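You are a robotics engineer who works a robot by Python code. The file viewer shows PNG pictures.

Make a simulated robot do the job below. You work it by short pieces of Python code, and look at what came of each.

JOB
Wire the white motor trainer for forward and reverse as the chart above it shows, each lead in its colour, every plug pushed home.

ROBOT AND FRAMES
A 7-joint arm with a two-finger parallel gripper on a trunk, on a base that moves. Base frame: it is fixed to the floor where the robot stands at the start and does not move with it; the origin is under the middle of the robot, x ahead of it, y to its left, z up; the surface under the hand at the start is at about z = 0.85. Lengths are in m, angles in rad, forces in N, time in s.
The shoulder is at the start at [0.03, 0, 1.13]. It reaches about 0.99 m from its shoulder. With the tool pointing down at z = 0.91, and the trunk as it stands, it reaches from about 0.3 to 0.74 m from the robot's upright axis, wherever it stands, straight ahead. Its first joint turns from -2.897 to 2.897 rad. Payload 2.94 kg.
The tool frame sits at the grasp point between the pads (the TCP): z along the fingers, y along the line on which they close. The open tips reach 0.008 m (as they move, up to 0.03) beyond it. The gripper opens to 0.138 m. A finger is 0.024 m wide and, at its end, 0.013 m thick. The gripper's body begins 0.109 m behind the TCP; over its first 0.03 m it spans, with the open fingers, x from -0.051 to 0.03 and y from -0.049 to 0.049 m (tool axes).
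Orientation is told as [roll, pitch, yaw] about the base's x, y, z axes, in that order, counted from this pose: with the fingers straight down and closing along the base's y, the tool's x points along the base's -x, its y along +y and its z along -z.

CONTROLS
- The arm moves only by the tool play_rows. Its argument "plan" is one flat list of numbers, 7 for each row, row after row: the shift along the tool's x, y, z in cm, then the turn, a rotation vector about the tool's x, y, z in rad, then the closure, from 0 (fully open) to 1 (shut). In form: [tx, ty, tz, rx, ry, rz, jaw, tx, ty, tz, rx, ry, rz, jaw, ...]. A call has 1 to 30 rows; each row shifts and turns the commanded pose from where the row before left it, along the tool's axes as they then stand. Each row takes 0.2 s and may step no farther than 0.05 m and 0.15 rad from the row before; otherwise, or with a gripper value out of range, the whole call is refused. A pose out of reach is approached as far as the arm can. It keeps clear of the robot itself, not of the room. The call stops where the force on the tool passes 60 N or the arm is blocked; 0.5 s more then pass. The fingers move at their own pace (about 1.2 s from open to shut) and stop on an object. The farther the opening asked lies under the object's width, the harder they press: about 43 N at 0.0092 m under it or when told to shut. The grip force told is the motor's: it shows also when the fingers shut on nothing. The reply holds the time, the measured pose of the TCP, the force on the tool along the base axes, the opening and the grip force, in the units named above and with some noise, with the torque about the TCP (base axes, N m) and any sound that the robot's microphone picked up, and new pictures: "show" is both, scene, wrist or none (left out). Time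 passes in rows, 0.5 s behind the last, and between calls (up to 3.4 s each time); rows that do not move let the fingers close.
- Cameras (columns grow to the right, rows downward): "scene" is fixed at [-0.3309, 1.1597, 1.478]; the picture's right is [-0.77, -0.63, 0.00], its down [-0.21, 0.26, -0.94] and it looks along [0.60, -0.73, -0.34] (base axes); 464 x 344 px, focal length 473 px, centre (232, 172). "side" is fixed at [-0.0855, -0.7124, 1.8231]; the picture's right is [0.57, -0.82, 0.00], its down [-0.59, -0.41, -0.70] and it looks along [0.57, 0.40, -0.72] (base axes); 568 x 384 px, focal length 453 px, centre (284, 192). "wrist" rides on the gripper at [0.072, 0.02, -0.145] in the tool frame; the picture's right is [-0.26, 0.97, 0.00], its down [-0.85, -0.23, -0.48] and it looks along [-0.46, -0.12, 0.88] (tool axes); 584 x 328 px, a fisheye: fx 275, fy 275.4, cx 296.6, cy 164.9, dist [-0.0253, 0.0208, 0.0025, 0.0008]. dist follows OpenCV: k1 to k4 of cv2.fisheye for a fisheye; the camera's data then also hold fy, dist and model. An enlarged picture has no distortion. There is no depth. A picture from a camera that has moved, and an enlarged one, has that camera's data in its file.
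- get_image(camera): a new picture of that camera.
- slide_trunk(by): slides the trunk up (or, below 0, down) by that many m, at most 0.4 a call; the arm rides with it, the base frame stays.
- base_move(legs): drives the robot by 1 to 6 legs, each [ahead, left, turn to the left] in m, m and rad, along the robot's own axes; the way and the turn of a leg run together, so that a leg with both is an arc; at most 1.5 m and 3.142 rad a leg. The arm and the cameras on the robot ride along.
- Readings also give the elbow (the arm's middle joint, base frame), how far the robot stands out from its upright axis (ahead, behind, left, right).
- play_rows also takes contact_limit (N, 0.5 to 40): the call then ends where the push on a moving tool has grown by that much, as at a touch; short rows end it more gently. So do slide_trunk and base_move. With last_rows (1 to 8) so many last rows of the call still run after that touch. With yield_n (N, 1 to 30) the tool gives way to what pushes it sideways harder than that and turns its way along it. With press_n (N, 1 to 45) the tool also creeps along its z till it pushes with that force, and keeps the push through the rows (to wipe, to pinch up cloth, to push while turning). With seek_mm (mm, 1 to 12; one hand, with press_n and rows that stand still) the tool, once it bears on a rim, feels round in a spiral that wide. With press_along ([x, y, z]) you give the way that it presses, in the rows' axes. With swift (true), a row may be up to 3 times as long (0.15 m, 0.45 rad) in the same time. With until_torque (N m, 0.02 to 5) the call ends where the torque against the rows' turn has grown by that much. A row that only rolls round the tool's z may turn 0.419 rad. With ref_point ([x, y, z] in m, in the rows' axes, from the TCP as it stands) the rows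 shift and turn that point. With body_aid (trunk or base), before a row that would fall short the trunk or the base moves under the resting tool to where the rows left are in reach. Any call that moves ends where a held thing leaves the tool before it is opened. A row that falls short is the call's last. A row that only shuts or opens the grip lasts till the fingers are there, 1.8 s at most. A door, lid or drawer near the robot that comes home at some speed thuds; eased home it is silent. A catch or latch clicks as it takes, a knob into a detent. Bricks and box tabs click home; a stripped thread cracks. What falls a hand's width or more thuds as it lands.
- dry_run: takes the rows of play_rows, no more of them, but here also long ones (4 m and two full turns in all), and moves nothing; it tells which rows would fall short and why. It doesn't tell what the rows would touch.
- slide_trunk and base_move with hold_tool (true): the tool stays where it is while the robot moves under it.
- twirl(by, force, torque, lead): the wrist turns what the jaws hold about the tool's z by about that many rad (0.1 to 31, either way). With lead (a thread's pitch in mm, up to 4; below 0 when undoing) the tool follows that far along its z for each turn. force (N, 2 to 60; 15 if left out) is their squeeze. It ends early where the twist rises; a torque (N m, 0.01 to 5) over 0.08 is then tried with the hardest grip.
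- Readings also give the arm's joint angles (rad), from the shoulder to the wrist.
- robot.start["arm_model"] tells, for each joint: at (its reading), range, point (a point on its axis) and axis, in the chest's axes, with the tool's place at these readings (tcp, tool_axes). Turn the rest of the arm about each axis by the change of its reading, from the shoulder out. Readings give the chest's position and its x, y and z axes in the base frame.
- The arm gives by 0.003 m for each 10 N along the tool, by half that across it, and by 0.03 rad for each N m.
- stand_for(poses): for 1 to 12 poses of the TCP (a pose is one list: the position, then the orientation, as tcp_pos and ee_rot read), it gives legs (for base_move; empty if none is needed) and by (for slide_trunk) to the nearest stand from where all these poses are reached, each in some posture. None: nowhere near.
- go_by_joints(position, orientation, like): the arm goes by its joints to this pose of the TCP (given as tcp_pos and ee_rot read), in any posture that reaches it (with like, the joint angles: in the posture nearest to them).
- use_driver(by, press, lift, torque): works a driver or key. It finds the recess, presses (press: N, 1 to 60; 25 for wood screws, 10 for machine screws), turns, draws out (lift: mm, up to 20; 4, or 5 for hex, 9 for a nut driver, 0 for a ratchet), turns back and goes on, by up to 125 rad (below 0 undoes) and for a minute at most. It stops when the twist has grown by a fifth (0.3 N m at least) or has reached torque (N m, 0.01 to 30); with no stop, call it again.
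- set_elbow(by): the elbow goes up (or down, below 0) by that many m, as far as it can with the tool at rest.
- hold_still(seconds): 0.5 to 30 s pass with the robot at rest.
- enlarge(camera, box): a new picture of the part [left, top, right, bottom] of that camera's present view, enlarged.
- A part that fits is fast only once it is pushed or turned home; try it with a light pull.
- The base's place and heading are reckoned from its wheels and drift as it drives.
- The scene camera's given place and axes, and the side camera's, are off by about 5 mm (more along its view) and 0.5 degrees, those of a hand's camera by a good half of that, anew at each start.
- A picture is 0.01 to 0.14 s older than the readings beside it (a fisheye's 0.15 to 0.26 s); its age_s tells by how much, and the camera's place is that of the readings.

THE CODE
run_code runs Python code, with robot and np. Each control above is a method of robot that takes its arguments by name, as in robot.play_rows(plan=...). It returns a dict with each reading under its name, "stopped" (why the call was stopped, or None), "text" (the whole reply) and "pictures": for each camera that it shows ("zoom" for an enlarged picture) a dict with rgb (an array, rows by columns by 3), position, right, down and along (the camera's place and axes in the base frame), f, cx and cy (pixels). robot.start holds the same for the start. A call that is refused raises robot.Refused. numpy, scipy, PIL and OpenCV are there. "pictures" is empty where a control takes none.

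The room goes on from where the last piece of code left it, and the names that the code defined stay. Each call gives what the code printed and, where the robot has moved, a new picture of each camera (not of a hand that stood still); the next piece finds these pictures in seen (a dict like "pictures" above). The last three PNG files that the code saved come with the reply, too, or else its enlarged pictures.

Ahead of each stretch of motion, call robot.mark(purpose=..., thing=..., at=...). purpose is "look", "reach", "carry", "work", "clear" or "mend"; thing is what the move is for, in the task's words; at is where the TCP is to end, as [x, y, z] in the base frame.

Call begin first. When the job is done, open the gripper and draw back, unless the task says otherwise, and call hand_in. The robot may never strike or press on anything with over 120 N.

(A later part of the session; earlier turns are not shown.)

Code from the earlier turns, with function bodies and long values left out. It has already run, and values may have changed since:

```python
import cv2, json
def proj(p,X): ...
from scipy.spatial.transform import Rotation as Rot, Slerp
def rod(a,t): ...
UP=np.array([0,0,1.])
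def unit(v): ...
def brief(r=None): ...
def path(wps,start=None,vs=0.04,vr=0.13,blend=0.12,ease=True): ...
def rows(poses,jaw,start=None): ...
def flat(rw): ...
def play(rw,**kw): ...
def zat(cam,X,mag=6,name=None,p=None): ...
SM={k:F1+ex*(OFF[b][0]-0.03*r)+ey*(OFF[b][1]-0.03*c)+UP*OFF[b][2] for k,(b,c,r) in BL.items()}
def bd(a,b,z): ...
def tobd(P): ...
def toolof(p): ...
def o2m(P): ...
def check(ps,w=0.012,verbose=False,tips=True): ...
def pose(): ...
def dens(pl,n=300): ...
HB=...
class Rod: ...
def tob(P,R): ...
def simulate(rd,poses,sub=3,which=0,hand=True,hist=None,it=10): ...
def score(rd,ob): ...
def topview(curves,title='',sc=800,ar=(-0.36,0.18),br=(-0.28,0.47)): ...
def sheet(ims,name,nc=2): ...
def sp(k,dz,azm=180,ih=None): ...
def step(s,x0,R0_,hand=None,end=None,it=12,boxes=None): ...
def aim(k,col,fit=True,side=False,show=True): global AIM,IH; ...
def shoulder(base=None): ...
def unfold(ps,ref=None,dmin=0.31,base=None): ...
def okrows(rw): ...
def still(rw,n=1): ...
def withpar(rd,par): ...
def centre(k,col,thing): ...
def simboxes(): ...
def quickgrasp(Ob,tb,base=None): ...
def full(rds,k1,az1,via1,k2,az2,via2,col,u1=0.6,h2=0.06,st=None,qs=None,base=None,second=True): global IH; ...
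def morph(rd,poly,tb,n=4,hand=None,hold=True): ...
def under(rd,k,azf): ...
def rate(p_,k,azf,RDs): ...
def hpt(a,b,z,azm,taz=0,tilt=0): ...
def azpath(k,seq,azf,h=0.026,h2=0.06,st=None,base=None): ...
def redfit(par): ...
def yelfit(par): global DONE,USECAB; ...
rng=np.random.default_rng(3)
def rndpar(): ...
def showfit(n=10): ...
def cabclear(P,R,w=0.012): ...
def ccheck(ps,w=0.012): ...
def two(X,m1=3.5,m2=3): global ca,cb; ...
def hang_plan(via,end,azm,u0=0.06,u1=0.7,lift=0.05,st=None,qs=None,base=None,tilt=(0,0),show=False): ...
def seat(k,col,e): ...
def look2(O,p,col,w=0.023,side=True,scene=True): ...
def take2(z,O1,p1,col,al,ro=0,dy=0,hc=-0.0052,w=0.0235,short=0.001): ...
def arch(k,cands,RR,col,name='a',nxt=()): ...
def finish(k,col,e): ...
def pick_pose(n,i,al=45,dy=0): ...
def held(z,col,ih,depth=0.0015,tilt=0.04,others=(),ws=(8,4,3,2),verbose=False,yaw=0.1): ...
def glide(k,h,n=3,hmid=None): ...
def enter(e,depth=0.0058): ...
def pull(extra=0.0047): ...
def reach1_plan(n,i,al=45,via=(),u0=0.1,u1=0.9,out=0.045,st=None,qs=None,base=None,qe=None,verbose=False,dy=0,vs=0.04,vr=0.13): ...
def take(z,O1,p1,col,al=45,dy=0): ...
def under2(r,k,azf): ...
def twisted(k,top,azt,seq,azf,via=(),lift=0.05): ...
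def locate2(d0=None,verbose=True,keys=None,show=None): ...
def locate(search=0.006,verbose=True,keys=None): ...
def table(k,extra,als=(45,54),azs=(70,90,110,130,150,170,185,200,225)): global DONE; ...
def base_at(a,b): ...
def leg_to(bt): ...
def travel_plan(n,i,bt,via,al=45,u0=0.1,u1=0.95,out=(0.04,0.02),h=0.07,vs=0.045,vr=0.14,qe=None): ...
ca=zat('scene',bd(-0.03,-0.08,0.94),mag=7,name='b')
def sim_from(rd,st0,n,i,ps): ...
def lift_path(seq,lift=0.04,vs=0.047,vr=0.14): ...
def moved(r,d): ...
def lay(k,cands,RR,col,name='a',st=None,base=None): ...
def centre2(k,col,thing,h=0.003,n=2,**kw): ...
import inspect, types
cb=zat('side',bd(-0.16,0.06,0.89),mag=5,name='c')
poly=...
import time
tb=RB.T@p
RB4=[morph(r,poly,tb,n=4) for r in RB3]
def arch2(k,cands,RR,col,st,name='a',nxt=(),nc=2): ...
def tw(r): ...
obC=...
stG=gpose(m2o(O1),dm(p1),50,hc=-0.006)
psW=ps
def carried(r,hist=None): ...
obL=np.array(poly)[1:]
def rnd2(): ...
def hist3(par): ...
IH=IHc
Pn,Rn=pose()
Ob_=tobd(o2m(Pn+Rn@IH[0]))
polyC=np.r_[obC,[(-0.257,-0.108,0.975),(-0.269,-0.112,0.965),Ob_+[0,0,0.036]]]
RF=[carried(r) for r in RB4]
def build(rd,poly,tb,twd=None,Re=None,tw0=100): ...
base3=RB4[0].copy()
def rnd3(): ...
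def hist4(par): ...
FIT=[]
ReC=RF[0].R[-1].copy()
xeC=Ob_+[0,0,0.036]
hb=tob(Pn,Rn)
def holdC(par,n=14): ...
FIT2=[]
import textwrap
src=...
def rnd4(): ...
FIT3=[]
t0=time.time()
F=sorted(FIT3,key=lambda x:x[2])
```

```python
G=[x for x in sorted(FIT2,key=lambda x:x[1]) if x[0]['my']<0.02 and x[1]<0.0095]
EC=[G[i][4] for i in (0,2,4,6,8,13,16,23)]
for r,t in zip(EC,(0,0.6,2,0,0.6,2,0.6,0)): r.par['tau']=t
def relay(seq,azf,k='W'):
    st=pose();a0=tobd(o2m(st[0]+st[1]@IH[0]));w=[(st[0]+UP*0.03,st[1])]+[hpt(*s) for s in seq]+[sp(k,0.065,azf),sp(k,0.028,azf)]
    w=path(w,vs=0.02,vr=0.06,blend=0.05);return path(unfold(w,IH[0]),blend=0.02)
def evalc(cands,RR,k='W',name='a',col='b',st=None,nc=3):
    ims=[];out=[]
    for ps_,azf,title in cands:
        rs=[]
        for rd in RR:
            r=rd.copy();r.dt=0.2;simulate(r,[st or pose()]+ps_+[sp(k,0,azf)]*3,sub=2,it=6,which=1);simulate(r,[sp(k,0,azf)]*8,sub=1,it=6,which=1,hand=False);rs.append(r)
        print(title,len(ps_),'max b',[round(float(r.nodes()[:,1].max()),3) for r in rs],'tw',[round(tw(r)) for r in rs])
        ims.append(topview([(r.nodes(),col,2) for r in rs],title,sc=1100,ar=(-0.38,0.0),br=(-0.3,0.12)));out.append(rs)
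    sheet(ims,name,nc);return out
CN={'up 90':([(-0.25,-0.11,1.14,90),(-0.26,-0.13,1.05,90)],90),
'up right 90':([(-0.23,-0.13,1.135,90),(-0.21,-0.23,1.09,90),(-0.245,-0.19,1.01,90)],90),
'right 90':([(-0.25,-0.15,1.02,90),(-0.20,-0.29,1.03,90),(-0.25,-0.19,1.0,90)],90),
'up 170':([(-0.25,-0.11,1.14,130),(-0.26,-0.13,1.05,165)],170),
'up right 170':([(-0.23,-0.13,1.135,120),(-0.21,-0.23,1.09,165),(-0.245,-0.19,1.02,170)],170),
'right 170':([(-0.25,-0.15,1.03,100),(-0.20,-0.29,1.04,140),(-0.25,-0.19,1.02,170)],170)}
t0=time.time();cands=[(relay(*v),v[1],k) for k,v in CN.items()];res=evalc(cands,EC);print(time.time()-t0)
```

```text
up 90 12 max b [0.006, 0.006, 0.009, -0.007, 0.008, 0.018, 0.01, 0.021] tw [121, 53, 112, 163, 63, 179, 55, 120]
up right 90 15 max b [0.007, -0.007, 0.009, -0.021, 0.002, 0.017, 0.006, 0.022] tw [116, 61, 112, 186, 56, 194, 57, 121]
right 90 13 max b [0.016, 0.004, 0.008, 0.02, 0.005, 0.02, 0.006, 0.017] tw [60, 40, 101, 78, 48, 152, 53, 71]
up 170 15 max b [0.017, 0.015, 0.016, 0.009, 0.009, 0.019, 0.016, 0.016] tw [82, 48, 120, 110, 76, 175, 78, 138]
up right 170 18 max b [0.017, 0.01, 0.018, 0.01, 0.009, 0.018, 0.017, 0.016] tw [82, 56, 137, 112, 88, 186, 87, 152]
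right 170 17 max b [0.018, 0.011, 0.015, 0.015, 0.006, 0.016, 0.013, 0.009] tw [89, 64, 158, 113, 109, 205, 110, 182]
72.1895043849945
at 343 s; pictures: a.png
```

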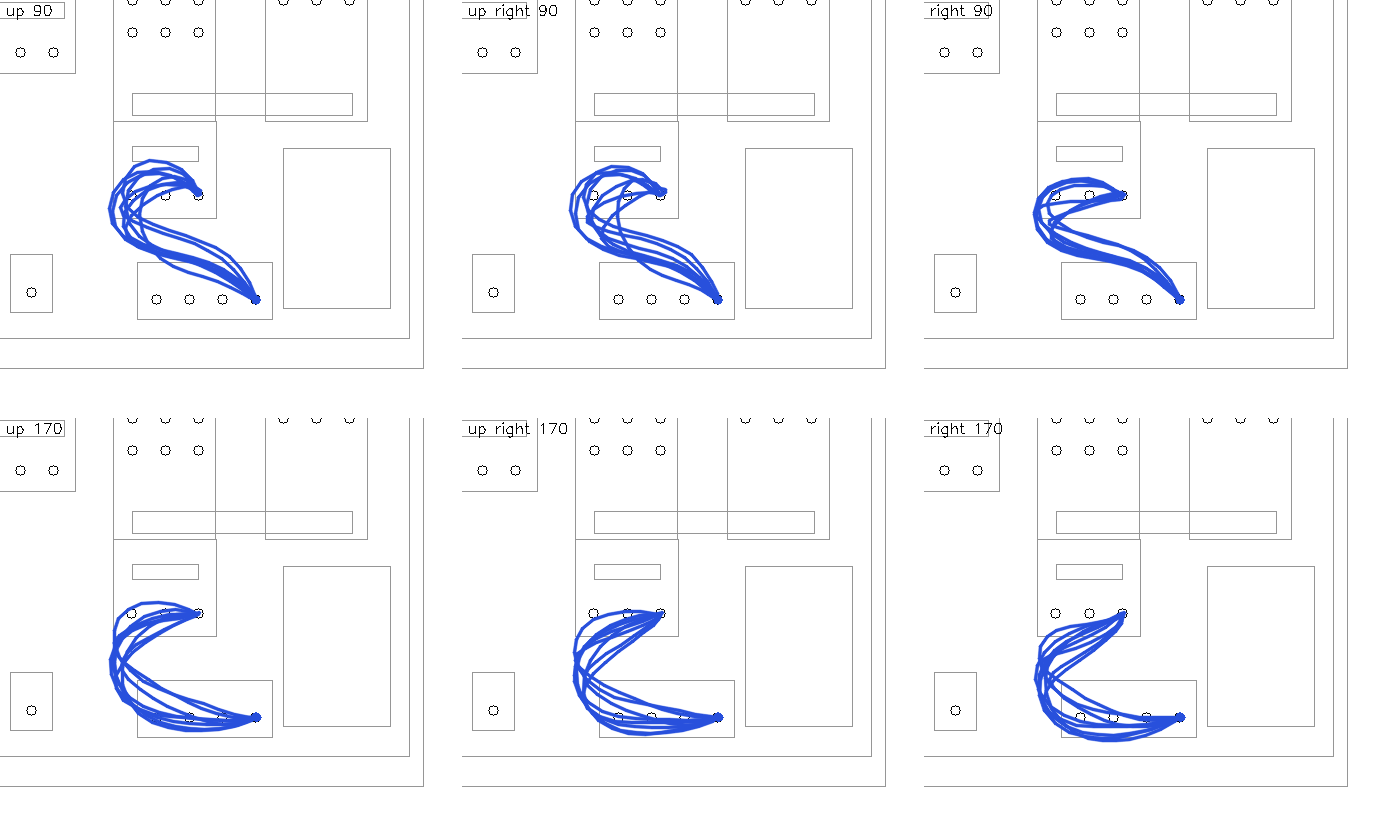

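```python
T3b=tobd(SM['T3'])+[0,0,0.036]
def rndpath():
    while True:
        azf=rng.choice([70,90,130,170,185]);a1=rng.uniform(70,220);a2=rng.uniform(70,220);a3=azf+(a2-azf)*rng.uniform(0,0.6)
        seq=[(rng.uniform(-0.3,-0.08),rng.uniform(-0.15,0.14),rng.uniform(1.02,1.16),a1),(rng.uniform(-0.28,-0.08),rng.uniform(-0.25,0),rng.uniform(1.02,1.16),a2),(rng.uniform(-0.32,-0.2),rng.uniform(-0.25,-0.1),rng.uniform(1.0,1.06),a3)]
        if all(np.linalg.norm(np.array(s[:3])+[0,0,0.036]-T3b)<0.268 for s in seq): return [tuple(np.round(s,3)) for s in seq],int(azf)
def quick(rd,ps_,azf,k='W',st=None):
    r=rd.copy();r.dt=0.2;simulate(r,[st or pose()]+ps_+[sp(k,0,azf)]*2,sub=1,it=6,which=1);simulate(r,[sp(k,0,azf)]*4,sub=1,it=6,which=1,hand=False);return r
PS=[];t0=time.time()
while time.time()-t0<200:
    seq,azf=rndpath();st=pose();ps_=path([(st[0]+UP*0.03,st[1])]+[hpt(*s) for s in seq]+[sp('W',0.065,azf),sp('W',0.028,azf)],blend=0.03)
    v=[]
    for i in (1,2,6,3):
        v.append(float(quick(EC[i],ps_,azf).nodes()[:,1].max()))
        if v[-1]>-0.05: break
    PS.append((len(v)-(v[-1]>-0.05),seq,azf,len(ps_),np.round(v,3)))
print(len(PS),np.bincount([x[0] for x in PS]))
for x in sorted(PS,key=lambda x:(-x[0],x[3]))[:20]: print(x[0],np.array(x[1]).round(2).tolist(),*x[2:])
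```

```text
187 [165  12   4   0   6]
4 [[-0.09, -0.02, 1.02, 95.77], [-0.17, -0.24, 1.08, 106.15], [-0.2, -0.22, 1.0, 84.08]] 70 21 [-0.06  -0.052 -0.06  -0.06 ]
4 [[-0.16, 0.02, 1.12, 104.1], [-0.15, -0.24, 1.1, 73.0], [-0.27, -0.19, 1.02, 70.36]] 70 22 [-0.06  -0.055 -0.06  -0.06 ]
4 [[-0.26, -0.03, 1.05, 170.44], [-0.08, -0.1, 1.07, 112.4], [-0.26, -0.24, 1.05, 80.02]] 70 31 [-0.06  -0.06  -0.056 -0.06 ]
4 [[-0.22, 0.12, 1.03, 177.28], [-0.1, -0.03, 1.09, 121.17], [-0.32, -0.23, 1.0, 82.62]] 70 33 [-0.06 -0.06 -0.06 -0.06]
4 [[-0.12, 0.07, 1.04, 141.99], [-0.09, -0.06, 1.08, 219.42], [-0.21, -0.21, 1.02, 93.17]] 70 41 [-0.06 -0.06 -0.06 -0.06]
4 [[-0.1, -0.03, 1.03, 208.99], [-0.1, -0.18, 1.12, 73.11], [-0.25, -0.16, 1.06, 85.48]] 90 45 [-0.06  -0.056 -0.06  -0.06 ]
2 [[-0.13, 0.1, 1.1, 150.62], [-0.13, -0.03, 1.09, 127.59], [-0.23, -0.2, 1.01, 105.46]] 90 22 [-0.06 -0.05 -0.04]
2 [[-0.24, 0.04, 1.03, 217.32], [-0.21, -0.16, 1.14, 138.9], [-0.32, -0.22, 1.02, 108.45]] 90 39 [-0.051 -0.056 -0.032]
2 [[-0.22, 0.09, 1.07, 208.62], [-0.16, -0.25, 1.06, 206.05], [-0.28, -0.2, 1.01, 149.68]] 70 46 [-0.055 -0.056 -0.026]
2 [[-0.22, 0.11, 1.04, 192.9], [-0.1, -0.22, 1.05, 77.09], [-0.27, -0.2, 1.01, 156.18]] 185 47 [-0.06  -0.06  -0.036]
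1 [[-0.29, 0.06, 1.11, 93.72], [-0.14, -0.06, 1.08, 95.96], [-0.23, -0.19, 1.0, 78.76]] 70 20 [-0.06 -0.04]
1 [[-0.29, 0.1, 1.04, 91.98], [-0.16, -0.03, 1.11, 115.36], [-0.26, -0.14, 1.05, 96.02]] 90 20 [-0.053 -0.034]
1 [[-0.18, 0.08, 1.05, 120.19], [-0.19, -0.23, 1.07, 126.26], [-0.21, -0.17, 1.0, 104.19]] 90 22 [-0.06  -0.045]
1 [[-0.17, 0.1, 1.03, 106.0], [-0.24, -0.09, 1.1, 101.6], [-0.31, -0.22, 1.05, 91.19]] 90 22 [-0.053 -0.036]
1 [[-0.2, 0.12, 1.03, 112.78], [-0.27, -0.12, 1.13, 73.39], [-0.24, -0.21, 1.05, 89.21]] 90 23 [-0.06  -0.043]
1 [[-0.15, -0.0, 1.14, 71.77], [-0.1, -0.04, 1.12, 117.97], [-0.2, -0.2, 1.03, 72.99]] 70 25 [-0.06  -0.048]
1 [[-0.28, -0.06, 1.05, 168.92], [-0.14, -0.04, 1.11, 132.72], [-0.25, -0.19, 1.0, 72.41]] 70 29 [-0.06  -0.048]
1 [[-0.25, 0.13, 1.06, 191.5], [-0.17, -0.12, 1.04, 108.75], [-0.23, -0.21, 1.0, 150.46]] 170 36 [-0.055 -0.033]
1 [[-0.25, 0.09, 1.06, 77.94], [-0.21, -0.17, 1.12, 178.33], [-0.22, -0.16, 1.03, 121.29]] 70 37 [-0.057 -0.032]
1 [[-0.19, 0.13, 1.02, 140.43], [-0.13, -0.0, 1.03, 71.86], [-0.28, -0.22, 1.06, 181.58]] 185 38 [-0.052 -0.018]
at 343 s; pictures: none, as the robot has not moved
```

```python
CN={'p1':([(-0.09,-0.02,1.02,95),(-0.17,-0.24,1.08,100),(-0.2,-0.22,1.0,84)],70),
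'p2':([(-0.16,0.02,1.12,100),(-0.15,-0.24,1.1,73),(-0.27,-0.19,1.02,70)],70),
'p3':([(-0.2,0.04,1.06,100),(-0.12,-0.04,1.09,90),(-0.15,-0.2,1.08,75),(-0.24,-0.2,1.01,70)],70),
'p4':([(-0.2,0.04,1.06,100),(-0.12,-0.04,1.09,95),(-0.15,-0.2,1.08,90),(-0.24,-0.2,1.01,90)],90),
'p5':([(-0.2,-0.03,1.08,90),(-0.13,-0.05,1.14,85),(-0.15,-0.2,1.09,75),(-0.24,-0.2,1.01,70)],70),
'p6':([(-0.2,0.0,1.04,90),(-0.11,-0.04,1.06,85),(-0.14,-0.2,1.06,75),(-0.24,-0.2,1.01,70)],70)}
t0=time.time();cands=[(relay(*v),v[1],k) for k,v in CN.items()];res=evalc(cands,EC);print(time.time()-t0)
```

```text
p1 19 max b [-0.049, -0.06, -0.045, -0.06, -0.06, -0.057, -0.06, -0.05] tw [133, 50, 150, 203, 74, 264, 81, 164]
p2 21 max b [-0.06, -0.06, -0.049, -0.06, -0.052, -0.06, -0.06, -0.06] tw [214, 103, 208, 228, 130, 316, 139, 238]
p3 20 max b [-0.06, -0.06, -0.06, -0.06, -0.06, -0.06, -0.06, -0.06] tw [189, 99, 187, 220, 110, 300, 112, 203]
p4 20 max b [-0.06, -0.06, -0.05, -0.06, -0.054, -0.06, -0.047, -0.04] tw [161, 80, 164, 196, 89, 270, 93, 175]
p5 19 max b [-0.059, -0.06, -0.028, -0.06, -0.037, -0.043, -0.048, -0.044] tw [188, 96, 165, 228, 110, 289, 113, 215]
p6 18 max b [-0.06, -0.06, -0.049, -0.06, -0.06, -0.06, -0.06, -0.051] tw [157, 81, 160, 207, 92, 274, 101, 178]
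98.2864465713501
at 343 s; pictures: a.png
```

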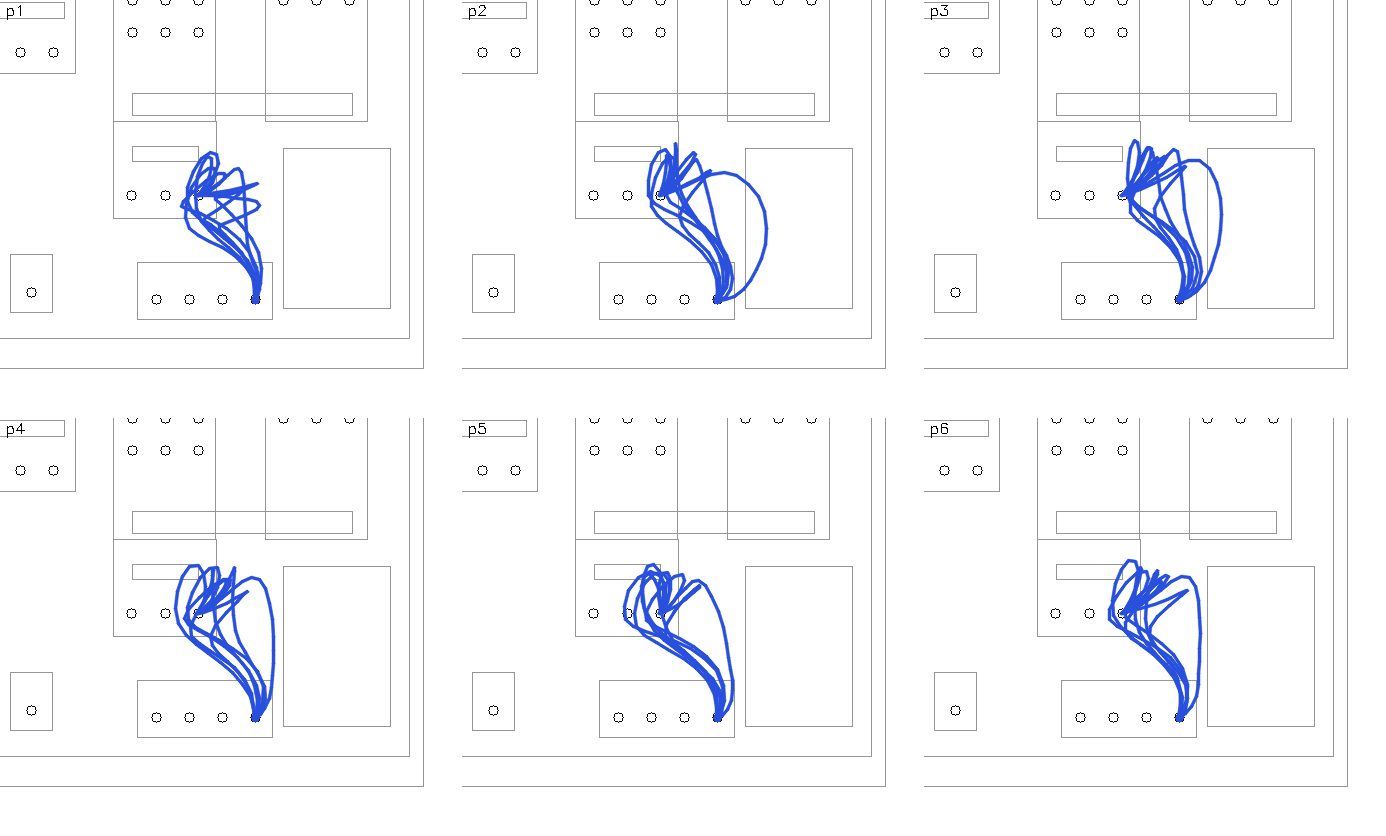

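```python
CN={'q1':([(-0.2,0.04,1.05,100),(-0.10,-0.02,1.07,95),(-0.11,-0.12,1.08,88),(-0.16,-0.22,1.06,80),(-0.25,-0.2,1.01,65)],60),
'q2':([(-0.2,0.04,1.05,100),(-0.10,-0.02,1.07,95),(-0.11,-0.12,1.08,88),(-0.16,-0.22,1.06,80),(-0.25,-0.2,1.01,75)],75),
'q3':([(-0.2,0.04,1.05,100),(-0.11,-0.02,1.12,95),(-0.12,-0.12,1.135,88),(-0.16,-0.22,1.09,80),(-0.25,-0.2,1.01,65)],60),
'q4':([(-0.2,0.04,1.05,100),(-0.10,-0.02,1.07,95),(-0.11,-0.12,1.08,88),(-0.19,-0.17,1.04,75),(-0.26,-0.14,1.0,65)],60),
'q5':([(-0.18,0.08,1.06,105),(-0.08,0.0,1.10,100),(-0.09,-0.12,1.11,92),(-0.16,-0.22,1.07,80),(-0.25,-0.2,1.01,65)],60),
'q6':([(-0.2,0.02,1.03,95),(-0.11,-0.03,1.03,92),(-0.12,-0.13,1.04,88),(-0.17,-0.21,1.04,80),(-0.25,-0.19,1.01,65)],60)}
t0=time.time();cands=[(relay(*v),v[1],k) for k,v in CN.items()]
for c in cands: check(c[0][1:]);ccheck(c[0]);print(max(np.linalg.norm(P-R[:,2]*0.272-shoulder()) for P,R in c[0]).round(3))
res=evalc(cands,EC);print(time.time()-t0)
table('W',[],als=(50,),azs=(45,50,55,60,65,70,80))
```

```text
rows 20 ik 0.0 q_end [-0.19  1.59 -1.58  1.5   0.89  1.01  1.02] max dq 0.17 min clear 18 (0.0093, 'motor', (-0.012, 0.019, 0.03)) end (0.0114, 'motor', (-0.012, 0.019, 0.03))
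  cables 20 (0.086, 'b1', (0.082, 0.023, -0.16)) end (0.086, 'b1', (0.082, 0.023, -0.16))
0.645
rows 20 ik 0.0 q_end [-0.3   1.47 -1.47  1.76  1.01  0.68  0.66] max dq 0.17 min clear 18 (0.0132, 'motor', (-0.012, 0.019, 0.03)) end (0.0154, 'motor', (-0.012, 0.019, 0.03))
  cables 8 (0.124, 'r2', (0.012, 0.019, 0.03)) end (0.129, 'b1', (0.082, 0.023, -0.16))
0.645
rows 20 ik 0.0 q_end [-0.19  1.59 -1.57  1.5   0.89  1.01  1.02] max dq 0.18 min clear 18 (0.009, 'motor', (-0.012, 0.019, 0.03)) end (0.0114, 'motor', (-0.012, 0.019, 0.03))
  cables 20 (0.086, 'b1', (0.082, 0.023, -0.16)) end (0.086, 'b1', (0.082, 0.023, -0.16))
0.653
rows 18 ik 0.0 q_end [-0.19  1.59 -1.58  1.5   0.89  1.01  1.02] max dq 0.17 min clear 16 (0.0104, 'motor', (-0.012, 0.019, 0.03)) end (0.0114, 'motor', (-0.012, 0.019, 0.03))
  cables 18 (0.086, 'b1', (0.082, 0.023, -0.16)) end (0.086, 'b1', (0.082, 0.023, -0.16))
0.619
rows 22 ik 0.0 q_end [-0.19  1.59 -1.57  1.5   0.89  1.01  1.03] max dq 0.17 min clear 20 (0.0089, 'motor', (-0.012, 0.019, 0.03)) end (0.0114, 'motor', (-0.012, 0.019, 0.03))
  cables 22 (0.086, 'b1', (0.082, 0.023, -0.16)) end (0.086, 'b1', (0.082, 0.023, -0.16))
0.649
rows 17 ik 0.0 q_end [-0.19  1.6  -1.58  1.5   0.89  1.01  1.02] max dq 0.17 min clear 15 (0.0094, 'motor', (-0.012, 0.019, 0.03)) end (0.0114, 'motor', (-0.012, 0.019, 0.03))
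  cables 17 (0.086, 'b1', (0.082, 0.023, -0.16)) end (0.086, 'b1', (0.082, 0.023, -0.16))
0.629
q1 21 max b [-0.06, -0.06, -0.06, -0.06, -0.06, -0.06, -0.06, -0.06] tw [199, 104, 199, 226, 122, 320, 122, 223]
q2 21 max b [-0.06, -0.06, -0.06, -0.06, -0.06, -0.06, -0.06, -0.06] tw [183, 92, 186, 211, 108, 302, 109, 206]
q3 21 max b [-0.06, -0.06, -0.06, -0.06, -0.06, -0.06, -0.06, -0.06] tw [227, 123, 218, 234, 160, 345, 148, 261]
q4 19 max b [-0.06, -0.06, -0.06, -0.06, -0.06, -0.06, -0.059, -0.06] tw [188, 101, 191, 221, 130, 312, 121, 206]
q5 23 max b [-0.06, -0.06, -0.06, -0.06, -0.06, -0.06, -0.06, -0.06] tw [221, 132, 225, 229, 162, 347, 158, 269]
q6 18 max b [-0.06, -0.06, -0.06, -0.06, -0.06, -0.06, -0.06, -0.06] tw [175, 87, 175, 213, 101, 297, 103, 193]
99.28966331481934
W []
   50 45:9motor/0.63 50:10motor/0.61 55:11motor/0.59 60:12motor/0.57 65:13motor/0.55 70:15motor/0.53 80:18motor/0.49
at 343 s; pictures: a.png
```

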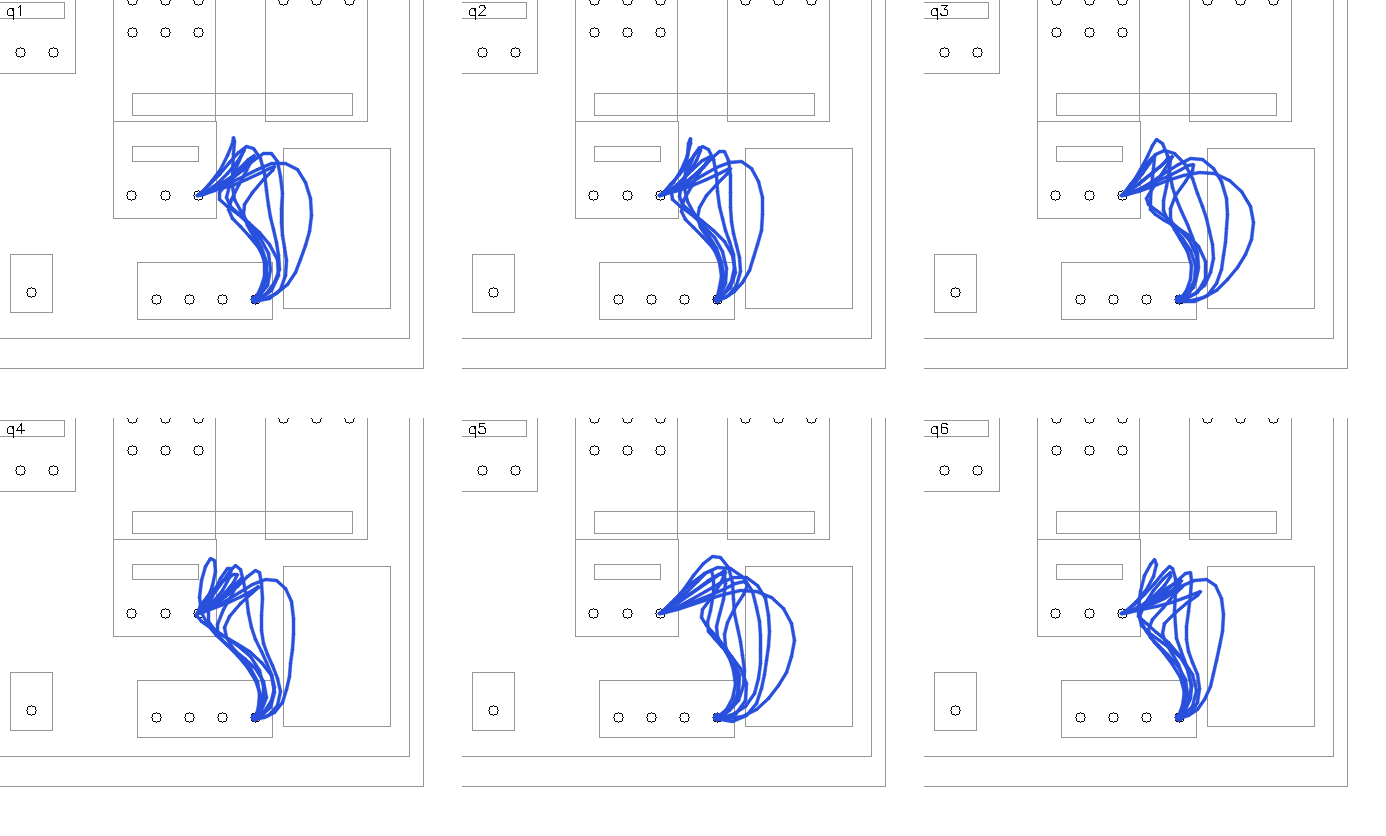

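```python
ps=relay([(-0.18,0.08,1.06,105),(-0.08,0.0,1.10,100),(-0.09,-0.12,1.11,92),(-0.16,-0.22,1.07,80),(-0.25,-0.2,1.01,68)],65)
rw=rows(ps,1);assert okrows(rw);r=robot.dry_run(plan=flat(rw));print(r['text'][:200])
print([tobd(o2m(P+R@IH[0])).round(2).tolist() for P,R in ps])
if 'every row' in r['text']:
    robot.mark(purpose='mend',thing='blue lead: lay its loop away from T2 and T1, plug to W',at=list(map(float,ps[-1][0])))
    play(still(rw[:16]));brief();two(bd(-0.16,-0.12,1.0),4,3)
```

```text
every row is in reach
[[-0.27, -0.11, 0.93], [-0.26, -0.09, 0.96], [-0.25, -0.05, 0.98], [-0.23, -0.02, 1.0], [-0.21, 0.01, 1.02], [-0.2, 0.04, 1.04], [-0.18, 0.07, 1.06], [-0.15, 0.06, 1.07], [-0.12, 0.03, 1.08], [-0.09, 0.01, 1.09], [-0.08, -0.03, 1.1], [-0.09, -0.07, 1.11], [-0.09, -0.11, 1.11], [-0.11, -0.14, 1.1], [-0.13, -0.17, 1.09], [-0.15, -0.2, 1.08], [-0.18, -0.21, 1.06], [-0.21, -0.21, 1.03], [-0.24, -0.19, 1.01], [-0.26, -0.17, 0.99], [-0.27, -0.13, 0.97], [-0.27, -0.11, 0.94], [-0.27, -0.11, 0.92]]
t 346.9 tcp [ 0.6117 -0.602   1.1078] rot [ 0.027 -0.87  -1.627] F [0.1, 0.8, -0.4] w 0.0121 gf 42.5 
 q [0.063, 1.311, -1.599, 1.061, 0.836, 1.007, 0.721] stop None
at 347 s; pictures: scene, wrist, side, a.png, b.png
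```

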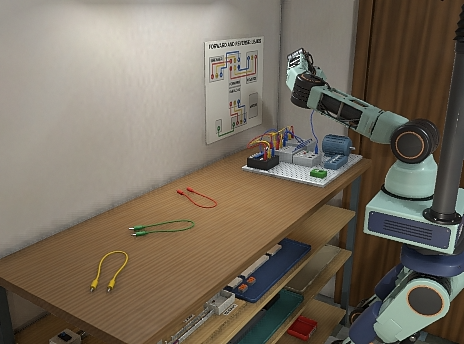

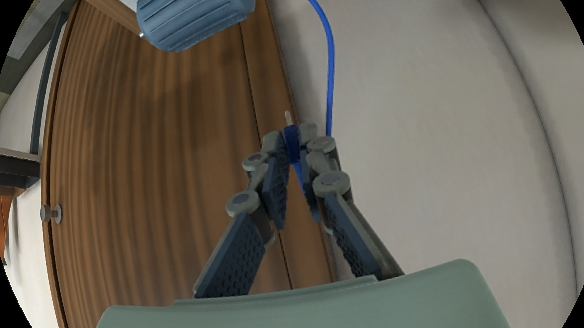

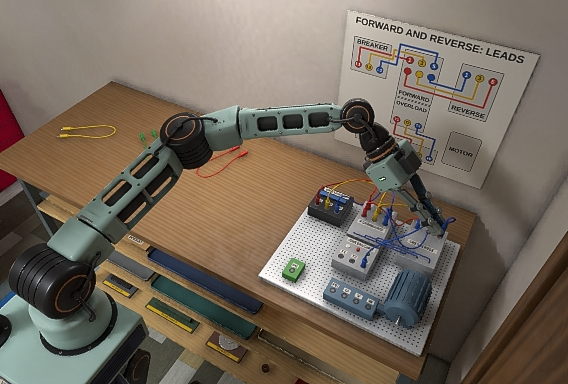

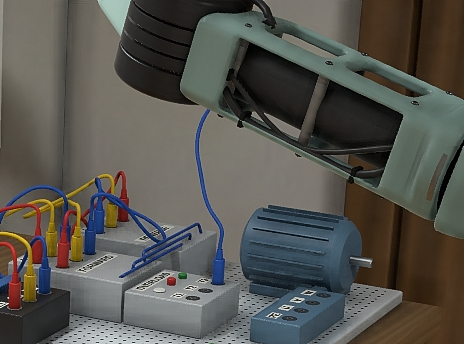

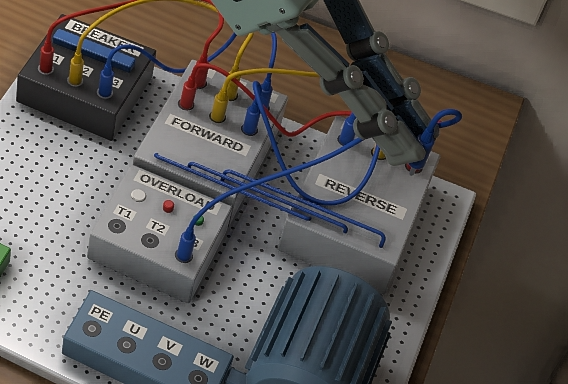

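```python
from PIL import Image,ImageDraw
st0=(Pn,Rn);RM=[]
for rd in EC:
    r=rd.copy();r.dt=0.2;simulate(r,[st0]+ps[:16]+[ps[15]]*3,sub=2,it=6,which=1);RM.append(r)
def drawrods(pc,rs,name):
    im=np.ascontiguousarray(pc['rgb']).copy()
    for r in rs: cv2.polylines(im,[np.round(proj(pc,np.array([bd(*x) for x in r.nodes()]))).astype(np.int32)],False,(255,0,255),1,cv2.LINE_AA)
    Image.fromarray(im).resize((im.shape[1]*3//2,im.shape[0]*3//2)).save(name+'.png')
drawrods(ca,RM,'a');drawrods(cb,RM,'b')
```

```text
at 347 s; pictures: a.png, b.png
```

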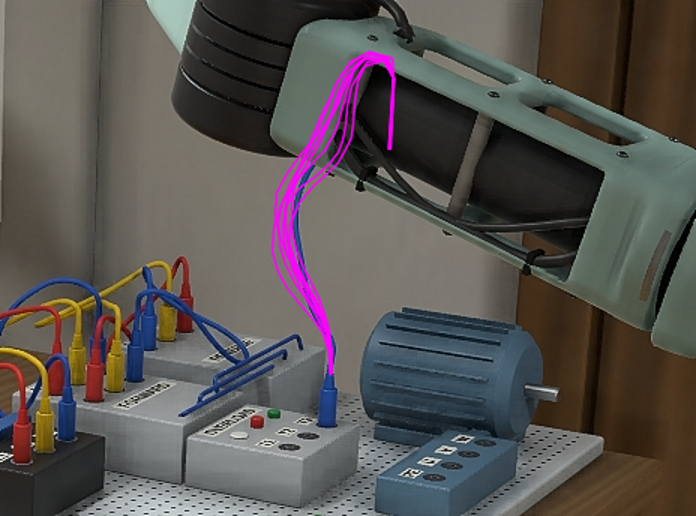

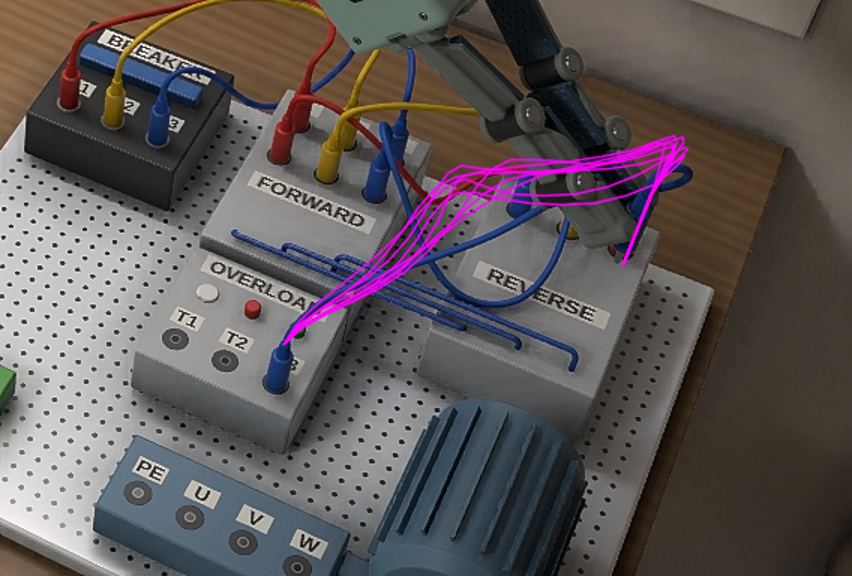

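```python
play(still(rw[16:]));brief()
e=aim('W','b',side=True);two(bd(-0.2,-0.1,0.95),5,4)
```

```text
t 348.7 tcp [ 0.4915 -0.5265  0.9477] rot [ 0.029 -0.872 -1.922] F [0.0, 0.2, -0.9] w 0.0121 gf 42.6 
 q [-0.239, 1.562, -1.538, 1.593, 0.915, 0.897, 0.93] stop None
Traceback (most recent call last):
  File "code14", line 13, in pic
    def pic(cam): return fix(cam,robot.get_image(camera=cam)['pictures'][cam])
                         ~~~^^^^^^^^^^^^^^^^^^^^^^^^^^^^^^^^^^^^^^^^^^^^^^^^^^
  File "code23", line 5, in fix
    def fix(cam,p): return adj(p,CADJ[cam]) if cam in('side','scene') else fixw(p)
                                                                           ~~~~^^^
  File "code23", line 4, in fixw
    Pt,Rt=toolof(p);q=adj(p,np.r_[Rt@DW[:3],Rt@DW[3:]]);q['tool']=(Pt,Rt);q['raw']=nopix(p);return q
          ~~~~~~^^^
  File "code22", line 8, in toolof
    R=camR(p)@RC.T;return p['position']-R@TCAM,R
              ^^^^
AttributeError: 'list' object has no attribute 'T'
at 349 s; pictures: scene, wrist, side
```

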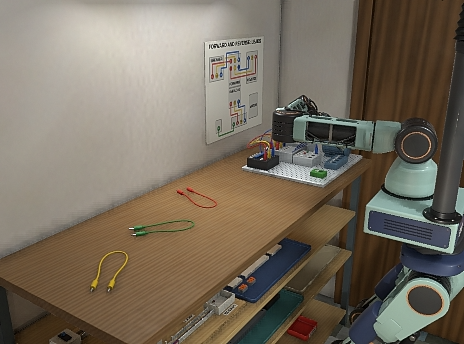

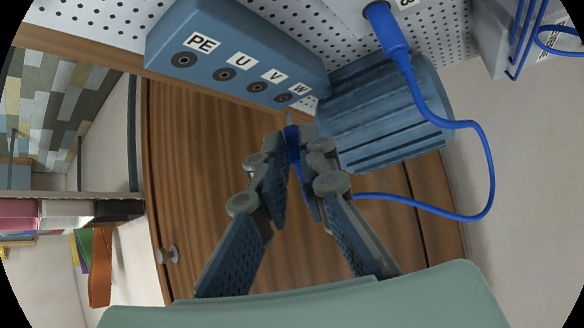

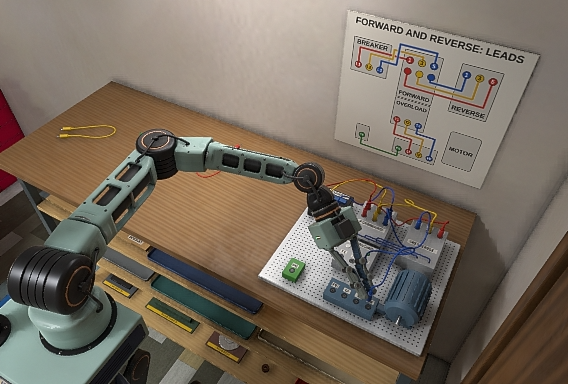

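```python
import linecache
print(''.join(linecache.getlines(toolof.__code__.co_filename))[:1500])
used={}
def gn(co):
    import dis
    s={i.argval for i in dis.get_instructions(co) if i.opname=='LOAD_GLOBAL'}
    for k in co.co_consts:
        if isinstance(k,types.CodeType): s|=gn(k)
    return s
for n,v in list(globals().items()):
    if isinstance(v,types.FunctionType) and v.__code__.co_filename.startswith('code'):
        for g_ in gn(v.__code__): used.setdefault(g_,[]).append(n)
for n in ['RC','F','G','C','EC','RF','RM','CN','PS','FIT','r','d','c','p','O','tw','Pn','Rn','hb','st0','src','tb','poly','la','lb','res','out','t0','x','v','h','i','t','w','st','ps','names','n','f','best','idx','q','o','uv','t1','Re','xe','r2','k','par','seq','via','al','azf','e','ok','ims','cands','rw','z','pw']:
    if n in used: print(n,type(globals().get(n)).__name__,used[n])
```

```text
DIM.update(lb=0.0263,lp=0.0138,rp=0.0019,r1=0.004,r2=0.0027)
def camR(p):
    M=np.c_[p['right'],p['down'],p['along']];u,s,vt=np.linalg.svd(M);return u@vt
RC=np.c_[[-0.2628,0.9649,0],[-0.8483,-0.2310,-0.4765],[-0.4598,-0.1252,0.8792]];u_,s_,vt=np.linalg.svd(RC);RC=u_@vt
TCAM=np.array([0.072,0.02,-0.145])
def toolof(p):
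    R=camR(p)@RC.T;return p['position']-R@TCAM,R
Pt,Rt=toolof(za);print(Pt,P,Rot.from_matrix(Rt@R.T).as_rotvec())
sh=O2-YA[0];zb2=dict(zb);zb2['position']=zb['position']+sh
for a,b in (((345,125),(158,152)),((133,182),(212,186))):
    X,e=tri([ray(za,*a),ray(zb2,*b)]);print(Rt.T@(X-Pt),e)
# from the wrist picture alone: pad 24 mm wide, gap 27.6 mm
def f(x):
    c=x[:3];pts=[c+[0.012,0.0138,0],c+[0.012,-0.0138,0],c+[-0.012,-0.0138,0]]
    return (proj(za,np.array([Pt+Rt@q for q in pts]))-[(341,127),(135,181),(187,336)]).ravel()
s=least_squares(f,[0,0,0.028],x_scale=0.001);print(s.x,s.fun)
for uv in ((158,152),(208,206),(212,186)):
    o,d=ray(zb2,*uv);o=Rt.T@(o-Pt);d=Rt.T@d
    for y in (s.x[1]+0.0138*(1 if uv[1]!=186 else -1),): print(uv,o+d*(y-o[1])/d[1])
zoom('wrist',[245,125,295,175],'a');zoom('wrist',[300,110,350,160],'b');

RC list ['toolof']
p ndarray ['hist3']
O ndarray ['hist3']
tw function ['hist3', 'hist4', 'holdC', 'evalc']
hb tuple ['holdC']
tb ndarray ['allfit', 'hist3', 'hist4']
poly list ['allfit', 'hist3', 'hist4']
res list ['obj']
at 349 s; pictures: none, as the robot has not moved
```

```python
hits=[(fn,l.strip()[:160]) for fn,ent in linecache.cache.items() if fn.startswith('code') and len(ent)>2 for l in ent[2] if 'RC=' in l and 'SRC' not in l]
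print(hits)
RC=np.c_[[-0.2628,0.9649,0],[-0.8483,-0.2310,-0.4765],[-0.4598,-0.1252,0.8792]];u_,s_,vt=np.linalg.svd(RC);RC=u_@vt
print(sorted(k for k in used if not callable(globals().get(k,len))))
e=aim('W','b',side=True);cb=zat('side',bd(-0.2,-0.1,0.95),mag=4,name='c')
```

```text
[('code12', 'TH=np.linspace(0,2*np.pi,48,endpoint=False);CIRC=np.c_[np.cos(TH),np.sin(TH),0*TH]'), ('code22', 'RC=np.c_[[-0.2628,0.9649,0],[-0.8483,-0.2310,-0.4765],[-0.4598,-0.1252,0.8792]];u_,s_,vt=np.linalg.svd(RC);RC=u_@vt'), ('code268', 'RC=[];ims=[]'), ('code280', 'RC=np.c_[[-0.2628,0.9649,0],[-0.8483,-0.2310,-0.4765],[-0.4598,-0.1252,0.8792]];u_,s_,vt=np.linalg.svd(RC);RC=u_@vt')]
['AIM', 'AX', 'BA', 'BL', 'BOX', 'CAB', 'CADJ', 'CIRC', 'COL', 'D0', 'DIM', 'DONE', 'DW', 'F1', 'F2', 'HB', 'HR', 'IH', 'Image', 'LEAD', 'LOG', 'M2O', 'NT', 'O', 'OB', 'PAR', 'PNP', 'PT', 'Ph', 'R0', 'R3_', 'RB', 'RC', 'RNG', 'ReC', 'SKIP', 'SM', 'T3b', 'T40', 'TA', 'TC', 'TCAM', 'UP', 'USECAB', 'YApl', 'Z', 'ZP', 'ZTIP', 'base3', 'base_rod', 'blocks', 'cur', 'cv2', 'ex', 'ey', 'hb', 'ndi', 'np', 'ob', 'ob2', 'ob3', 'obC', 'obL', 'p', 'pl', 'pl_', 'poly', 'polyC', 'ps1', 'ps2', 'psW', 'q0', 'res', 'rng', 'robot', 'sp3', 'stG', 'st_', 'tb', 'types', 'views', 'xeC']
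sockets 4 V W U PM adj [ 0.0021 -0.0011 -0.0019  0.0006 -0.     -0.0015] rms px 0.04
plug [ 0.476  -0.5564  0.9146] [ 0.0025  0.0057 -1.    ] n [149, 12, 29] med 0.03 {}
IH (array([ 0.0084, -0.0004,  0.0387]), array([ 0.7684, -0.0161,  0.6398])) tip-socket mm [ 2.4  3.3 13. ] axis [ 0.003  0.005 -1.   ]
at 351 s; pictures: a.png, b.png, c.png
```

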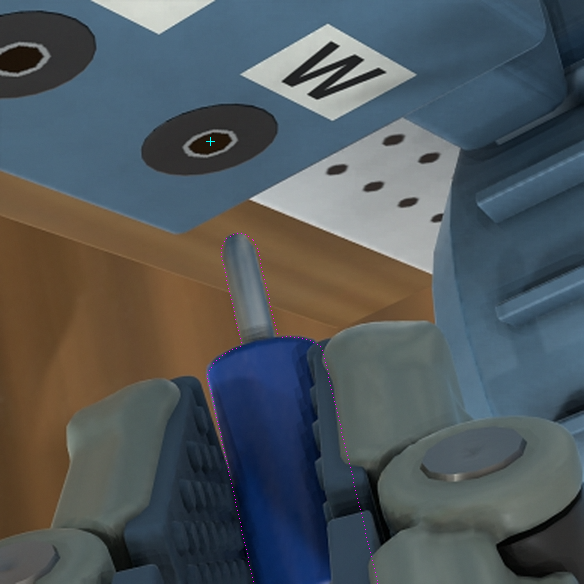

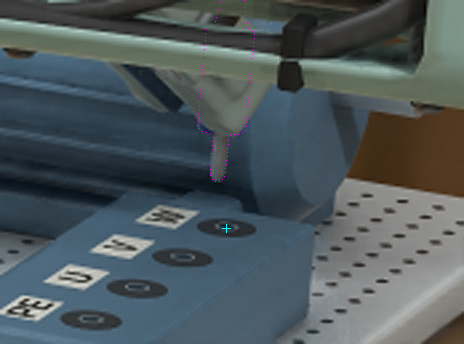

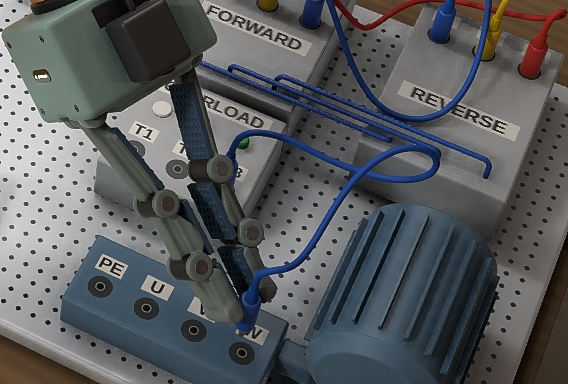

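```python
e=centre2('W','b','blue plug into W',h=0.003,n=2)
```

```text
t 351.9 tcp [ 0.4901 -0.532   0.9378] rot [ 0.021 -0.879 -1.914] F [-0.1, -0.6, -0.7] w 0.0121 gf 42.8 
 q [-0.229, 1.578, -1.524, 1.588, 0.918, 0.88, 0.937] stop None
sockets 4 V W U PM adj [ 0.0022  0.001  -0.0007 -0.0013 -0.0002 -0.002 ] rms px 0.06
IH (array([ 0.0084, -0.0004,  0.0387]), array([ 0.7684, -0.0161,  0.6398])) tip-socket mm [-0.6 -2.1  3.8] axis [-0.004 -0.    -1.   ]
at 352 s; pictures: scene, wrist, side, a.png, b.png
```

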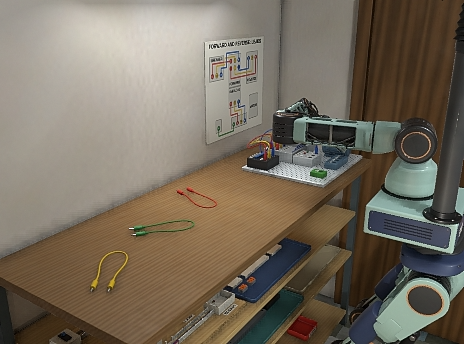

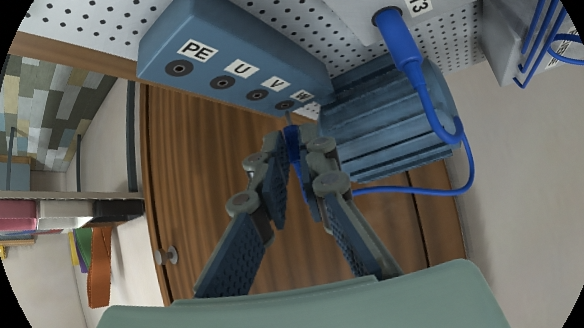

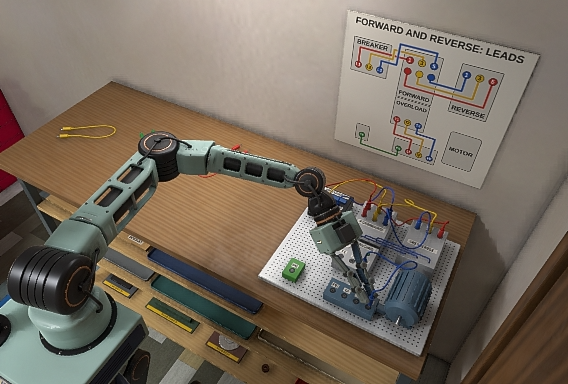

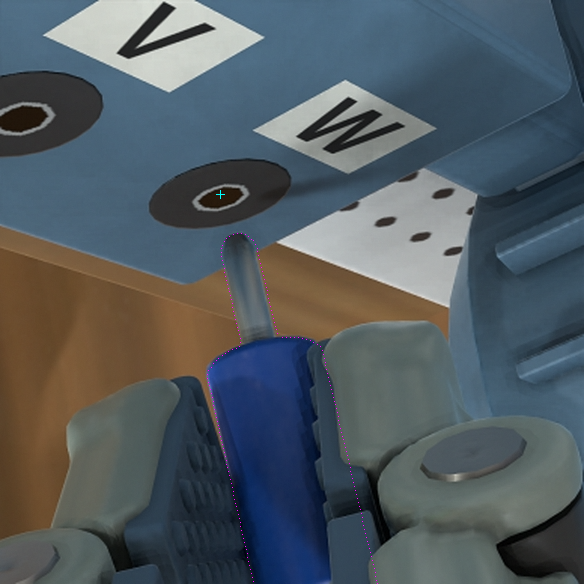

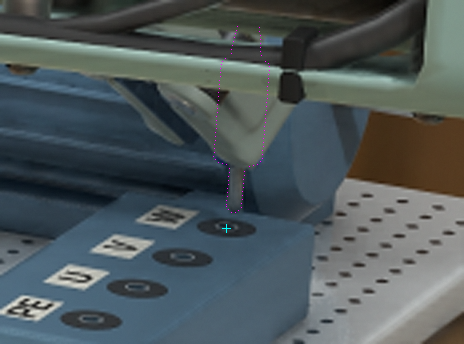

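```python
e=aim('W','b',fit=False,show=False);ok=seat('W','b',e)
```

```text
sockets 4 V W U PM adj [ 0.0022  0.001  -0.0006 -0.0012 -0.0002 -0.002 ] rms px 0.06
IH (array([ 0.0084, -0.0004,  0.0387]), array([ 0.7684, -0.0161,  0.6398])) tip-socket mm [-0.6 -2.1  3.8] axis [-0.004 -0.    -1.   ]
t 352.7 tcp [ 0.49   -0.5288  0.9342] rot [ 0.022 -0.879 -1.918] F [-0.1, -0.1, -0.3] w 0.0121 gf 42.3 
 q [-0.234, 1.581, -1.522, 1.587, 0.918, 0.883, 0.944] stop None
sockets 4 V W U PM adj [ 0.0008 -0.0001 -0.002  -0.0006 -0.0001  0.0006] rms px 0.06
IH (array([ 0.0084, -0.0004,  0.0387]), array([ 0.7684, -0.0161,  0.6398])) tip-socket mm [ 0.3 -0.2  1.3] axis [-0.003 -0.    -1.   ]
t 354.1 tcp [ 0.4892 -0.5286  0.9299] rot [ 0.026 -0.882 -1.918] F [1.9, -2.3, 1.9] w 0.0121 gf 42.9 
 q [-0.237, 1.588, -1.515, 1.595, 0.923, 0.867, 0.949] stop None
sockets 4 V W U PM adj [ 0.0025 -0.0009 -0.0014  0.0006  0.      0.0002] rms px 0.07
IH (array([ 0.0084, -0.0004,  0.0387]), array([ 0.7684, -0.0161,  0.6398])) tip-socket mm [-0.1 -0.1 -3.6] axis [-0.002 -0.005 -1.   ]
t 355.9 tcp [ 0.4897 -0.5291  0.9208] rot [ 0.031 -0.891 -1.918] F [3.4, -0.4, 11.3] w 0.0121 gf 42.8 
 q [-0.241, 1.613, -1.506, 1.593, 0.935, 0.855, 0.96] stop None
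['heard: snap']
pull 0.0094 [3.01, -2.02, -2.52] []
sockets 3 V U PM adj [ 0.0021 -0.0013 -0.0008  0.0008  0.      0.0006] rms px 0.07
arcs {'V': 48, 'W': 17, 'U': 48, 'PM': 48, 'T3': 32} adj [ 0.002  -0.0014 -0.0007  0.0015 -0.0012  0.0001] med px 0.3
IH (array([ 0.0084, -0.0004,  0.0387]), array([ 0.7684, -0.0161,  0.6398])) tip-socket mm [ -0.    0.1 -14. ] axis [ 0.001 -0.    -1.   ]
HOME
at 357 s; pictures: scene, wrist, side, a.png, b.png
```

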